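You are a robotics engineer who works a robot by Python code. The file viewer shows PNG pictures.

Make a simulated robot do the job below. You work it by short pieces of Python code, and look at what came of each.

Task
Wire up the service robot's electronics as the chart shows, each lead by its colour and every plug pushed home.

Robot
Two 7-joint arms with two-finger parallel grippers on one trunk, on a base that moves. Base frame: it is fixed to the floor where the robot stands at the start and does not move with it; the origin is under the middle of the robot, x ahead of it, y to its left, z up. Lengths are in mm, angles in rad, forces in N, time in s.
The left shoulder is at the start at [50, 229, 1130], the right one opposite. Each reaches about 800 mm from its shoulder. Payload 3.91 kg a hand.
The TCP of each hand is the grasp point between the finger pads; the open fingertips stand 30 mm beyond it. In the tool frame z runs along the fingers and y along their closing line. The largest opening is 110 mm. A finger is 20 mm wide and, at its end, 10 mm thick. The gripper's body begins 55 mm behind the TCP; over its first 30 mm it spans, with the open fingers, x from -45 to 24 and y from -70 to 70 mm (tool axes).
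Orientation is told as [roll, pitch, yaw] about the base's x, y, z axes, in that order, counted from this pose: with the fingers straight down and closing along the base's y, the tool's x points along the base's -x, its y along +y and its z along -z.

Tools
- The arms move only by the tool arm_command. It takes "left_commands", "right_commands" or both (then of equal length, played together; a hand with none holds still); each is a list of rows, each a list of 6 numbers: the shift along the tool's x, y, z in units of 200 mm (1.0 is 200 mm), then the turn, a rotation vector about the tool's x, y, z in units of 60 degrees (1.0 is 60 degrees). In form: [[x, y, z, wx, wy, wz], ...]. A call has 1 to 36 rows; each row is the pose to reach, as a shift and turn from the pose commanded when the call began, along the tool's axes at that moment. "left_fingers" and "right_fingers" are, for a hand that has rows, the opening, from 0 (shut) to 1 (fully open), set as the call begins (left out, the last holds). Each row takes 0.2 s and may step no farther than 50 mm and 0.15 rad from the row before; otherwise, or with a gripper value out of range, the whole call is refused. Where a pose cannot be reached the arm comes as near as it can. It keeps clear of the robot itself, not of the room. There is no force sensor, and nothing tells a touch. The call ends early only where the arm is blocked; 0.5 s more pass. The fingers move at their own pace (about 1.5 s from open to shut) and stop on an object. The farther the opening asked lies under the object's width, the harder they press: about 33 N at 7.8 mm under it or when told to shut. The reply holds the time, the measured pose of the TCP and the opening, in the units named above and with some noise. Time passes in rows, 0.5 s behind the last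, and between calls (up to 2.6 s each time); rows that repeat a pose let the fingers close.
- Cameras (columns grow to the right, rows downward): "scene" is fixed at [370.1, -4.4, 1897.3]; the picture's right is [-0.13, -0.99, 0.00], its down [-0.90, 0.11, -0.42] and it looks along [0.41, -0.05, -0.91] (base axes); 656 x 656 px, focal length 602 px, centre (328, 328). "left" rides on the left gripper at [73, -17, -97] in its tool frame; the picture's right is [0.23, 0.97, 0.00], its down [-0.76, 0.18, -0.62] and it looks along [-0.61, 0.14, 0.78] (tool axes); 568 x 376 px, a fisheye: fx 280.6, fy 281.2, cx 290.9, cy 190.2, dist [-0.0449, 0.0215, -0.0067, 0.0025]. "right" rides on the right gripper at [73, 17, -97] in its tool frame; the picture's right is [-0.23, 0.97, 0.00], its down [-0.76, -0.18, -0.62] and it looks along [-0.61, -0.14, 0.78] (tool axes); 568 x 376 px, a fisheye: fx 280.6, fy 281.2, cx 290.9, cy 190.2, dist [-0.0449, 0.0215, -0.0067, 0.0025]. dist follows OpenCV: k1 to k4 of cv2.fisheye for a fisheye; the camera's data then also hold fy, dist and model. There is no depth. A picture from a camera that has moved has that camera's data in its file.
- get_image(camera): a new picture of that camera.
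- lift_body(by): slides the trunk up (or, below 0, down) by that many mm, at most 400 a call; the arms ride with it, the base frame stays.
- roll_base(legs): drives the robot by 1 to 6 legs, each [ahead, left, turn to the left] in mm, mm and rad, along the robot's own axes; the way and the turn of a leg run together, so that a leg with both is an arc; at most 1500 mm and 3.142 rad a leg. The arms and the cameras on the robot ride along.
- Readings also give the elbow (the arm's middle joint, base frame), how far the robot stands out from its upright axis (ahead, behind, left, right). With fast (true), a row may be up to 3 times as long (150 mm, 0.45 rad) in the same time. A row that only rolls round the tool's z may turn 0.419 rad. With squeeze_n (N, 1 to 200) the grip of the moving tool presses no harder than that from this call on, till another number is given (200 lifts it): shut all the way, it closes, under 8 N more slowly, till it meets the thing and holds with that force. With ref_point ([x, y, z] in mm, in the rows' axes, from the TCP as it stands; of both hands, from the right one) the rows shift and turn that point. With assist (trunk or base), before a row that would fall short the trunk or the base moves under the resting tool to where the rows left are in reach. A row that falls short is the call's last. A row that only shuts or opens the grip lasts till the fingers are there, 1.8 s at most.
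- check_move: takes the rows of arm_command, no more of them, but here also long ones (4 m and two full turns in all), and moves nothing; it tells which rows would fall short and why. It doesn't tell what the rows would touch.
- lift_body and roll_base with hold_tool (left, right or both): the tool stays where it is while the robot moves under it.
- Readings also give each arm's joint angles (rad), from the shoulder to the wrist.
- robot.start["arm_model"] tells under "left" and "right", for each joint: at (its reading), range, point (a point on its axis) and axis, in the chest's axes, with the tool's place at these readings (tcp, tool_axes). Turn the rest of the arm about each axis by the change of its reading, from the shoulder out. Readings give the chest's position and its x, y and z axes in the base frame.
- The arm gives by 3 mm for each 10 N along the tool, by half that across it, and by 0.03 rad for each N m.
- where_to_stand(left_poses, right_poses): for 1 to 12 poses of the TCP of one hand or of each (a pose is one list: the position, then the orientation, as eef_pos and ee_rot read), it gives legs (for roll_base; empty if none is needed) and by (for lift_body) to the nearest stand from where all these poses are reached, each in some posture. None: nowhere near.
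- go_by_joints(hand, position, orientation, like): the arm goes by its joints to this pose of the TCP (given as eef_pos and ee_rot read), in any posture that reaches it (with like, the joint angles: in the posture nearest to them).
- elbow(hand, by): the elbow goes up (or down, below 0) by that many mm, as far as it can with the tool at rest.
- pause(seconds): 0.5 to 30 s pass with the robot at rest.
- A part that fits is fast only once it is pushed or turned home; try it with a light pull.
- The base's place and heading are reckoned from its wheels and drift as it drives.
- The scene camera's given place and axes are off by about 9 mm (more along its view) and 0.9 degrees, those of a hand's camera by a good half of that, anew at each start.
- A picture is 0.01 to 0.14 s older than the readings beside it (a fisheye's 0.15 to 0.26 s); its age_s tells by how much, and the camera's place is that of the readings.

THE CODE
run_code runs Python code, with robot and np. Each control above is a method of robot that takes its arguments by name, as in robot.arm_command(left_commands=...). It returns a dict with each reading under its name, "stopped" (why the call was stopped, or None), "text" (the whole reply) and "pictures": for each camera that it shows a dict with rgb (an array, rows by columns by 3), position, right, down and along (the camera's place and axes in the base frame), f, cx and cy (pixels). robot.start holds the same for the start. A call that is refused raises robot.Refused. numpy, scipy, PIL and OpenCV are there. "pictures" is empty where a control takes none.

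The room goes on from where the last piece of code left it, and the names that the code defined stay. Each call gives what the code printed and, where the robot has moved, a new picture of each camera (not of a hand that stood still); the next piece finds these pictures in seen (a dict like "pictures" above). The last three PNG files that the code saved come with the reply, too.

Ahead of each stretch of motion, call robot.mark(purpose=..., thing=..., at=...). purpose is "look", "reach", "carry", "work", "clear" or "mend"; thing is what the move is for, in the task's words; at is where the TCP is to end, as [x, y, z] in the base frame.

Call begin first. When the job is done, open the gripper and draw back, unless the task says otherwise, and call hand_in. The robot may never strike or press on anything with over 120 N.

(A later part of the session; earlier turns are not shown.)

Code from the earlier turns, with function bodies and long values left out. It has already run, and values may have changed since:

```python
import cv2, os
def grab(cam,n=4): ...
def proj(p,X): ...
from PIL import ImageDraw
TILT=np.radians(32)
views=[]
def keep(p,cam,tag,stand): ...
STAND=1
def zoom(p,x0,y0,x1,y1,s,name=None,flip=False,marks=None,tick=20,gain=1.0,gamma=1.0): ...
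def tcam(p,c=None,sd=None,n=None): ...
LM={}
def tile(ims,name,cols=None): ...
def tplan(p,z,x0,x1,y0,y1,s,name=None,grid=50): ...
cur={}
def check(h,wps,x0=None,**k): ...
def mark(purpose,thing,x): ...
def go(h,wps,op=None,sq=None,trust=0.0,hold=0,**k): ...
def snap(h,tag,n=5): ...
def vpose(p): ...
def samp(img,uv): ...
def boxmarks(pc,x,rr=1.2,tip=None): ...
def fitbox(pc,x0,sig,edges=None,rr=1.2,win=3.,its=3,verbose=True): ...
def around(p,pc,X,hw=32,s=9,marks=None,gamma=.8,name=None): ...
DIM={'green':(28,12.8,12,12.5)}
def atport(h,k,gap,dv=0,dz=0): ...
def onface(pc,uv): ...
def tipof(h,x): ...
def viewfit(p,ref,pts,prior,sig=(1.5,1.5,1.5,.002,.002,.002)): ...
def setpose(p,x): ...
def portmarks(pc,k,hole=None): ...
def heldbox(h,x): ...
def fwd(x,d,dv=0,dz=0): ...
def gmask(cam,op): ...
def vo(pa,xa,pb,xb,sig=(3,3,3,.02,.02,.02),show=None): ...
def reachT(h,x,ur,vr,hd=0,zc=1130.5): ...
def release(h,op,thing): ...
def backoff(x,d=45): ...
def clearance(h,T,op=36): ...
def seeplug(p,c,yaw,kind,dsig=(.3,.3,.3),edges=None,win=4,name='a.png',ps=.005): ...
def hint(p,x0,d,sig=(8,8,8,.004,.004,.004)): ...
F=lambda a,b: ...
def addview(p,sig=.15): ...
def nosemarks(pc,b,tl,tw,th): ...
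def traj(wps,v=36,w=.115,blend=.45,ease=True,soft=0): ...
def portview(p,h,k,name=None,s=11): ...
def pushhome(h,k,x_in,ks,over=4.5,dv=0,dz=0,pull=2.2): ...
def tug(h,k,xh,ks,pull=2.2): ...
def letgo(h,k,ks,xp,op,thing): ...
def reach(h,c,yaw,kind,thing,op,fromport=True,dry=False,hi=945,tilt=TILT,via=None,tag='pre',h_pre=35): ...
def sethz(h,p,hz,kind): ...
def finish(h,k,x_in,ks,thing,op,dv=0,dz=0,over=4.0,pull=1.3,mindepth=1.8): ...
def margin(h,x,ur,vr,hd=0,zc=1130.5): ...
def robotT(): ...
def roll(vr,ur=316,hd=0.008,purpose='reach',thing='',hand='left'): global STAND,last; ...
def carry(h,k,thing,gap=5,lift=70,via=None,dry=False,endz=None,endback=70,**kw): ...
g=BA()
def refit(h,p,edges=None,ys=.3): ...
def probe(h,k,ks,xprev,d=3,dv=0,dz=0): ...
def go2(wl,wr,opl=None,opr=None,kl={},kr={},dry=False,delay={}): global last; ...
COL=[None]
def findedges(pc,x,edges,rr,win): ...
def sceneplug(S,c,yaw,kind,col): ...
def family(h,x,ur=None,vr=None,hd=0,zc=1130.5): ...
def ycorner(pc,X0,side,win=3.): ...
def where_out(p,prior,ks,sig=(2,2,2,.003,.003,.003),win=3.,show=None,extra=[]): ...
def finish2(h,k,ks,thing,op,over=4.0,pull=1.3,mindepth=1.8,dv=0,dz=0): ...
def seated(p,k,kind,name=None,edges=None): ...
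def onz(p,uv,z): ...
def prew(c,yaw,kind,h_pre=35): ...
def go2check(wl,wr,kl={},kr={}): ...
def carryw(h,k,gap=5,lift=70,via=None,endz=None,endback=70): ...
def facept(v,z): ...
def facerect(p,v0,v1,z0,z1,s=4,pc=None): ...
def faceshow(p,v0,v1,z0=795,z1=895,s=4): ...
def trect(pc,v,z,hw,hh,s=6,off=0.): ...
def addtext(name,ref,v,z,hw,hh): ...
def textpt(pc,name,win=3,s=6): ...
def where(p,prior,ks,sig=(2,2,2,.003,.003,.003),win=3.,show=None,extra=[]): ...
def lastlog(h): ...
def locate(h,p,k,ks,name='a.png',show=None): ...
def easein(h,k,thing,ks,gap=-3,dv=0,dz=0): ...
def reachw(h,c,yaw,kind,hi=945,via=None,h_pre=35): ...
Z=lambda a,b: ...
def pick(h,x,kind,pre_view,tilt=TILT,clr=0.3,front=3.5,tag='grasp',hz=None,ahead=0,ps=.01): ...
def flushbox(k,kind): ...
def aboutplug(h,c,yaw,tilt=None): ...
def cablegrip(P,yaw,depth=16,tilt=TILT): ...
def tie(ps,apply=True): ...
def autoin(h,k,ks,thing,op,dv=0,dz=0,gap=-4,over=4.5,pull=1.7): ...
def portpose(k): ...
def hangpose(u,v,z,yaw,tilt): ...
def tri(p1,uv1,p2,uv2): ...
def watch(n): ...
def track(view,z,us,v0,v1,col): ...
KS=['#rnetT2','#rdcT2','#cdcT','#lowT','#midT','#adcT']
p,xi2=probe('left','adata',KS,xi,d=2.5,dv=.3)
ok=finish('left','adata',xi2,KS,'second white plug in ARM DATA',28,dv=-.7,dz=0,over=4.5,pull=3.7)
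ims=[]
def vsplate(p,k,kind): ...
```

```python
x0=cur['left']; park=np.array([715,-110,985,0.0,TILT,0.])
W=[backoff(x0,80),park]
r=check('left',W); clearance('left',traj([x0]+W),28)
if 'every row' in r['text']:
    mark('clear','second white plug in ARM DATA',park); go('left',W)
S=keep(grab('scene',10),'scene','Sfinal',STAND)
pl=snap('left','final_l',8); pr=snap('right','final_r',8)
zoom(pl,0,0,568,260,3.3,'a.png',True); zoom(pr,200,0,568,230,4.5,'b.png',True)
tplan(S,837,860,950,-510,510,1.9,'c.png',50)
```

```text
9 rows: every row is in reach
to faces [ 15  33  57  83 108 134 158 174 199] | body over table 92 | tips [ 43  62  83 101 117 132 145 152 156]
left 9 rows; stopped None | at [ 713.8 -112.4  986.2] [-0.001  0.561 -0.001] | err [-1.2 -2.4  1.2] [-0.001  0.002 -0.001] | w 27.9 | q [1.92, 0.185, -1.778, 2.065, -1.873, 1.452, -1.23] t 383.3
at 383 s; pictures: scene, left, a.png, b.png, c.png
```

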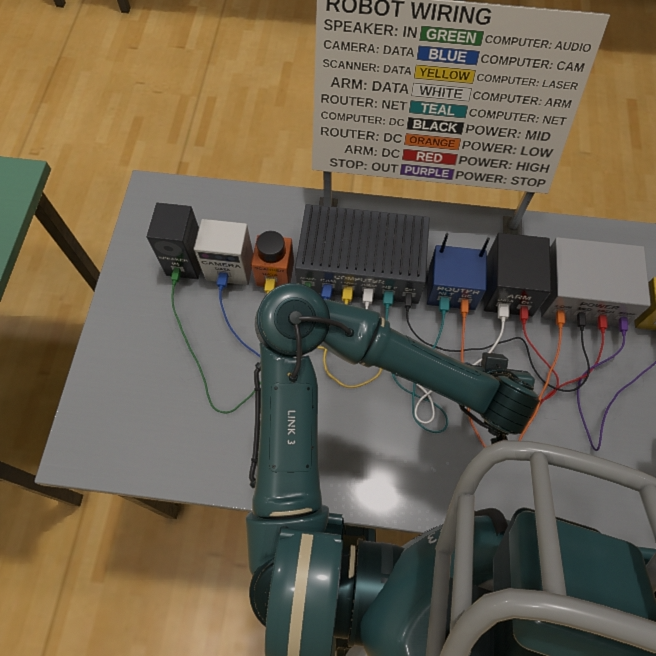

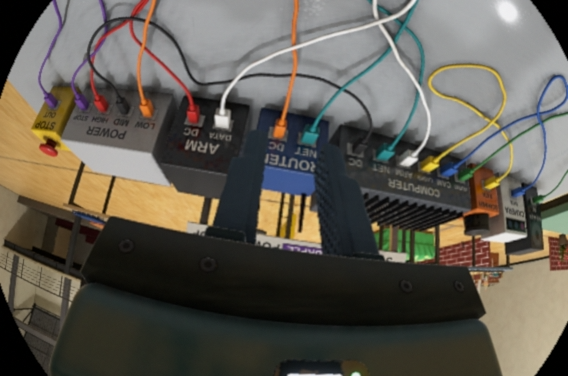

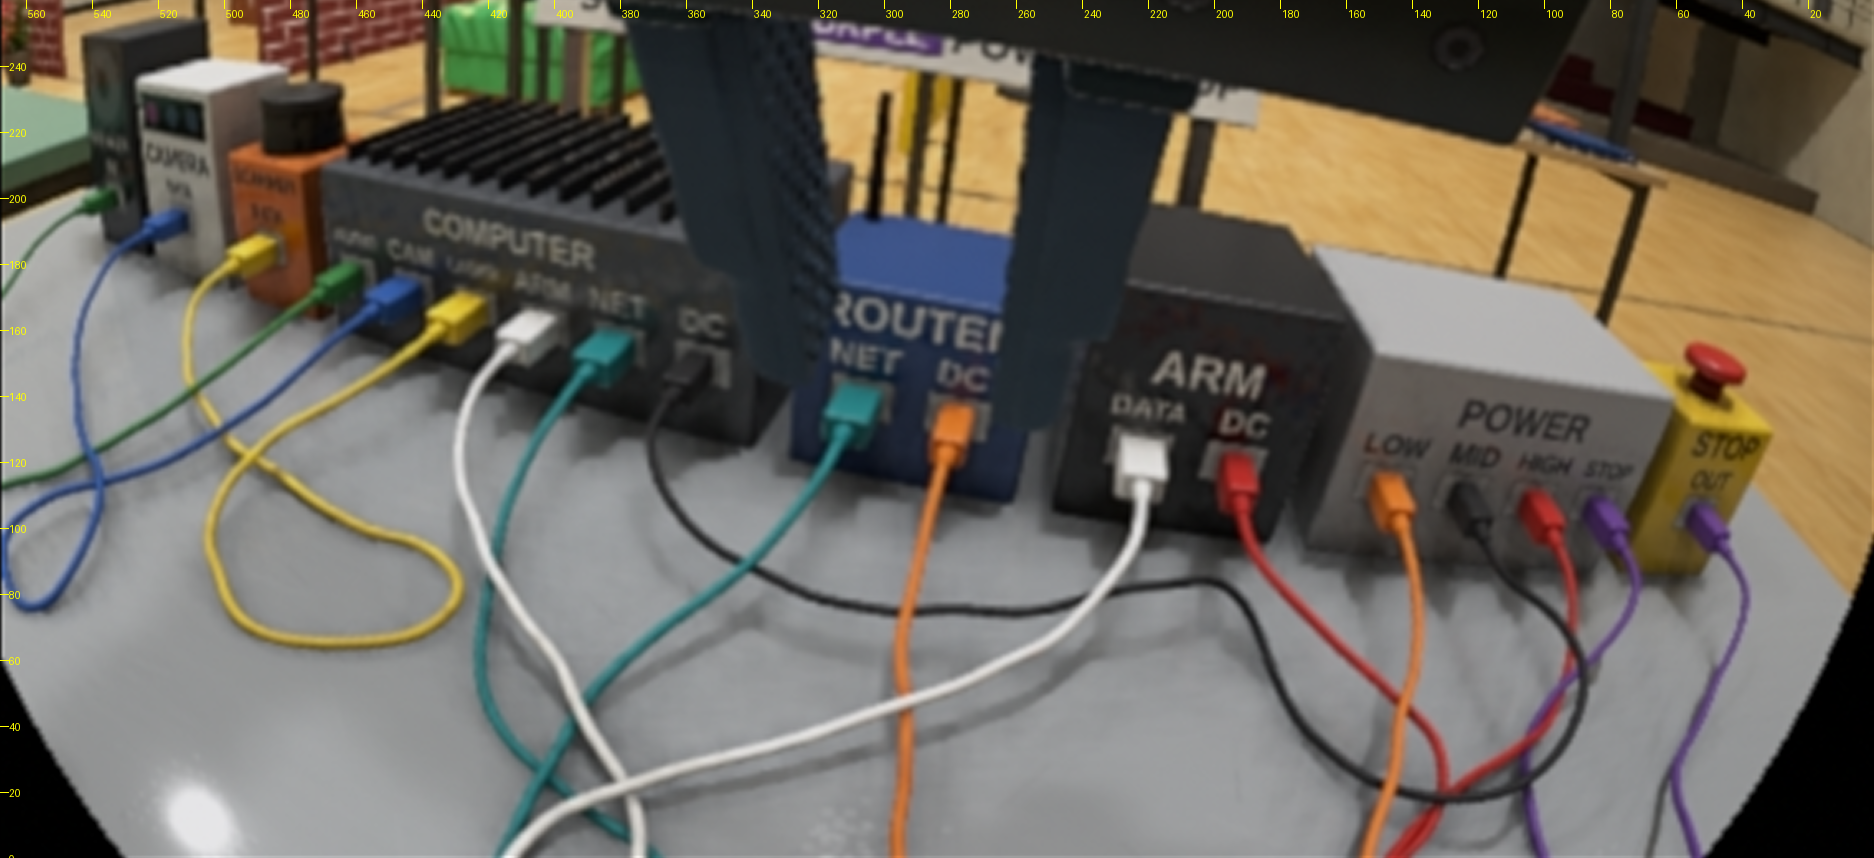

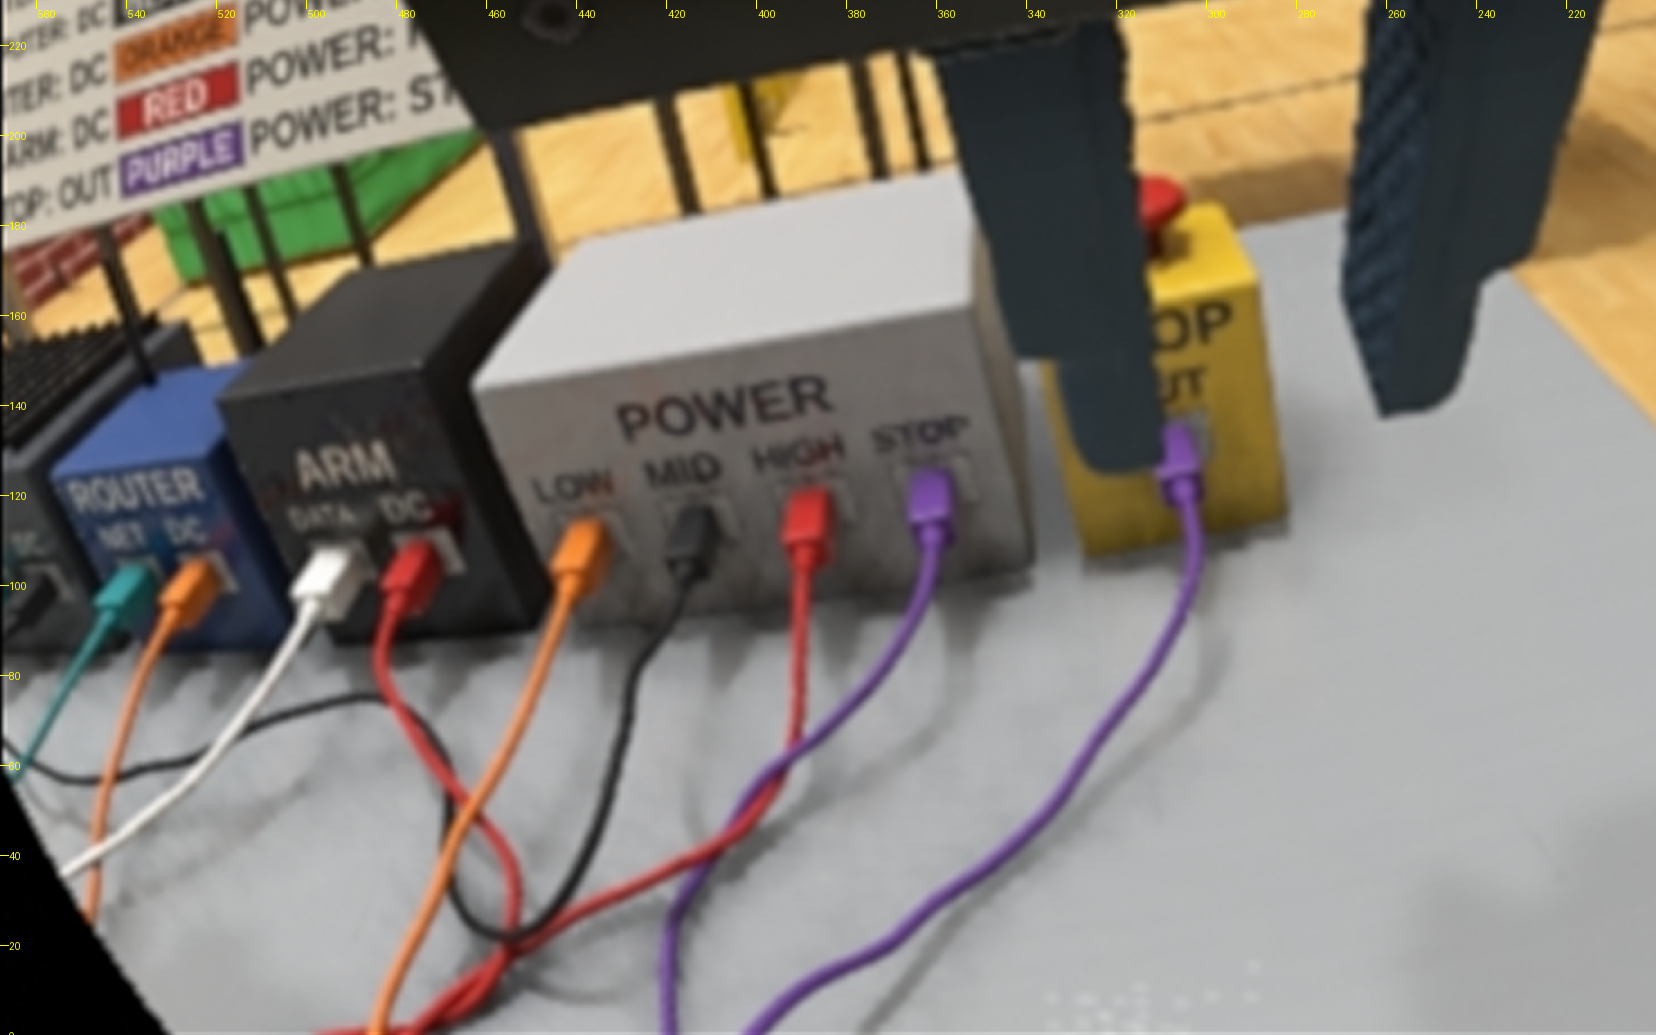

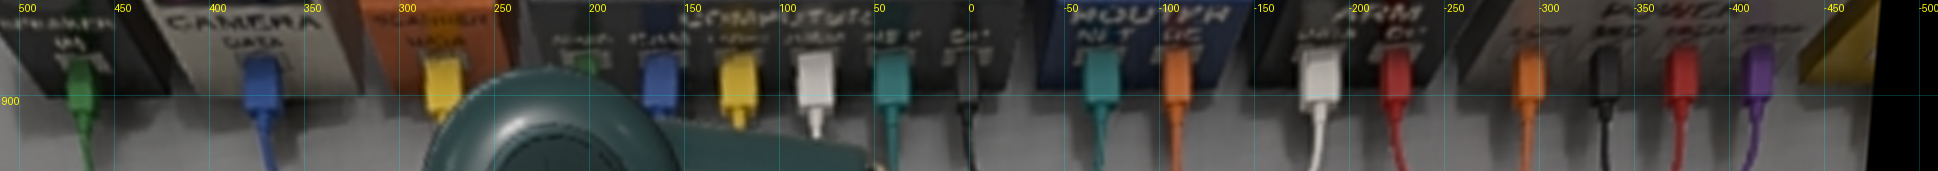

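```python
x=where(pl,vpose(pl),['#rnetT2','#rdcT2','#cdcT','#lowT','#midT','#adcT','#adataT','#carmT','#high','#ccamT'],sig=(4,4,3,.005,.005,.005))
x=where(pl,x,['#rnetT2','#rdcT2','#cdcT','#lowT','#midT','#adcT','#adataT','#carmT','#high','#ccamT'],sig=(4,4,3,.005,.005,.005))
KIND=dict(spk='green',cam='blue',scan='yel',audio='green',ccam='blue',laser='yel',carm='white',cnet='teal',cdc='dc',rnet='teal',rdc='dc',adata='white',adc='dc',low='dc',mid='dc',high='dc',stop='pur',out='pur')
pc=tcam(pl); ims=[]
for k,kd in KIND.items():
    b=flushbox(k,kd); im=around(pl,pc,b[:3],17,9,boxmarks(pc,b),.7); ImageDraw.Draw(im).text((4,290),k,fill=(255,255,255)); ims.append(im)
tile(ims,'a.png',6)
# scene: shift of every plug since earlier pictures
SS=[(i,v_) for i,v_ in enumerate(views) if v_['cam']=='scene']
print([(i,v_['tag']) for i,v_ in SS][-14:])
def patch(v_,k,m=0):
    P=LM['P_'+k]; us=np.arange(P[0]-38-m,P[0]-8+m,.25); vs=np.arange(P[1]-13-m,P[1]+13+m,.25); U,V=np.meshgrid(us,vs,indexing='ij')
    return samp(v_['rgb'],proj(tcam(S),np.c_[U.ravel(),V.ravel(),np.full(U.size,841.)])).reshape(*U.shape,3).astype(np.float32)
for k in KIND:
    if k=='out': continue
    o=[]
    for i,v_ in SS[-16:-1]:
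        C=cv2.matchTemplate(patch(v_,k,4),patch(S,k),cv2.TM_CCOEFF_NORMED); a,b=np.unravel_index(C.argmax(),C.shape)
        o.append('%+.2f'%((a-16)*.25) if C.max()>.93 else '  .  ')
    print('%6s'%k,' '.join(o))
```

```text
final_l [ 715.06 -113.09  985.53] [ 0.0027  0.5574 -0.0015] d [ 0.17 -0.6  -1.29] rnetT2[0.85] e0.0,-0.2 rdcT2[0.89] e-0.1,-0.1 cdcT[0.72] e-0.2,-0.0 lowT[0.84] e-0.1,0.1 midT[0.75] e0.1,0.2 adcT[0.94] e-0.0,-0.2 adataT[0.83] e0.0,0.1 carmT[0.76] e0.1,-0.0 high[0.74] e0.2,0.0 ccamT[0.82] e-0.1,0.1
final_l [ 715.08 -113.16  985.52] [ 0.0029  0.5574 -0.0014] d [ 0.01 -0.07 -0.01] rnetT2[0.85] e0.1,-0.2 rdcT2[0.89] e-0.0,-0.0 cdcT[0.72] e-0.2,-0.0 lowT[0.84] e-0.1,0.1 midT[0.75] e0.1,0.2 adcT[0.94] e-0.0,-0.2 adataT[0.83] e0.0,0.1 carmT[0.76] e0.1,0.0 high[0.74] e0.1,0.0 ccamT[0.82] e-0.1,0.2
[(113, 'S'), (122, 'S'), (130, 'S'), (140, 'S'), (151, 'S'), (152, 'S'), (163, 'S'), (164, 'S'), (166, 'S'), (169, 'S'), (175, 'S'), (191, 'S'), (193, 'S'), (203, 'Sfinal')]
   spk +0.00 +0.00 +0.00   .   +0.00 +0.00 +0.00 +0.00 +0.00 +0.00 +0.00 +0.00 +0.00 +0.00   .  
   cam   .     .     .     .   +0.00 +0.00 +0.00   .   +0.00 +0.00 +0.00 +0.25 +0.00 +0.00 +0.00
  scan   .     .     .     .     .     .     .     .     .     .     .     .     .     .     .  
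 audio   .     .     .     .     .     .     .     .     .     .     .     .     .     .     .  
  ccam +0.00   .     .     .     .     .     .     .     .     .     .     .     .     .     .  
 laser +0.25   .     .   +0.00   .   +0.00 +0.00 +0.25 +0.00 +0.25 +0.25 +0.25 +0.00   .   +0.25
  carm   .     .     .     .     .     .     .     .     .     .     .     .     .     .   +0.00
  cnet   .     .     .     .     .     .   +0.00 +0.00 +0.00 +0.00 +0.00   .     .     .   +0.00
   cdc   .     .     .     .     .     .   +0.00 +0.00 +0.00 +0.00 +0.00   .     .   +0.00 +0.00
  rnet   .     .     .     .     .     .     .     .   +0.00 +0.00 +0.00   .     .   +0.00 +0.00
   rdc   .     .     .     .     .     .     .     .     .     .     .     .     .   +0.00 +0.00
 adata   .     .     .     .     .     .     .     .     .     .     .     .     .     .     .  
   adc +0.00 +0.00 +0.00 +0.00 +0.00 -0.75 +0.00 +0.00 +0.00 +0.00 +0.00 +0.00 +0.00 +0.00 +0.00
   low   .     .     .     .     .     .     .     .     .     .     .     .     .   +0.00 +0.00
   mid   .     .     .     .     .     .     .   +0.00 +0.00 +0.00 +0.00 +0.00 +0.00 +0.00 +0.00
  high +0.00 +0.00 +0.00 +0.00 +0.00 +0.00   .   +0.00 +0.00 +0.00 +0.00 +0.00 +0.00 +0.00 +0.00
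  stop +0.00 +0.00 +0.00 +0.00 +0.00 +0.00   .   +0.00 +0.00 +0.00 +0.00 +0.00 +0.00 +0.00 +0.00
at 383 s; pictures: a.png
```

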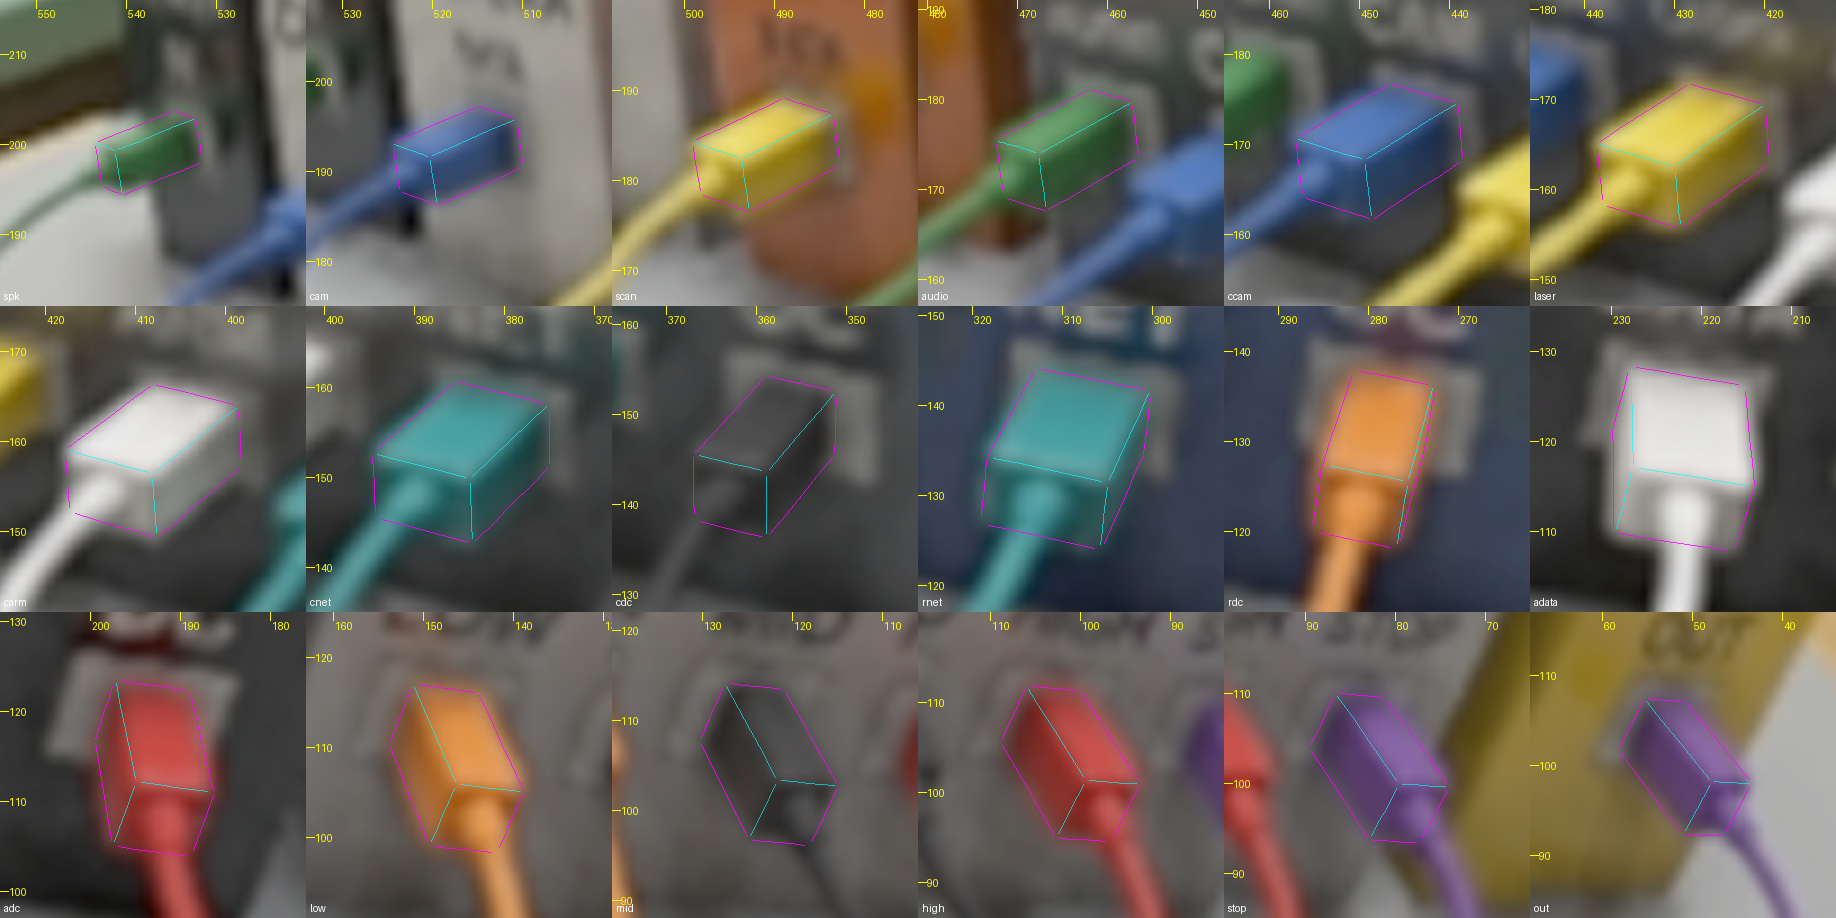

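Request:
hand_in()

```text
Handed in.
```

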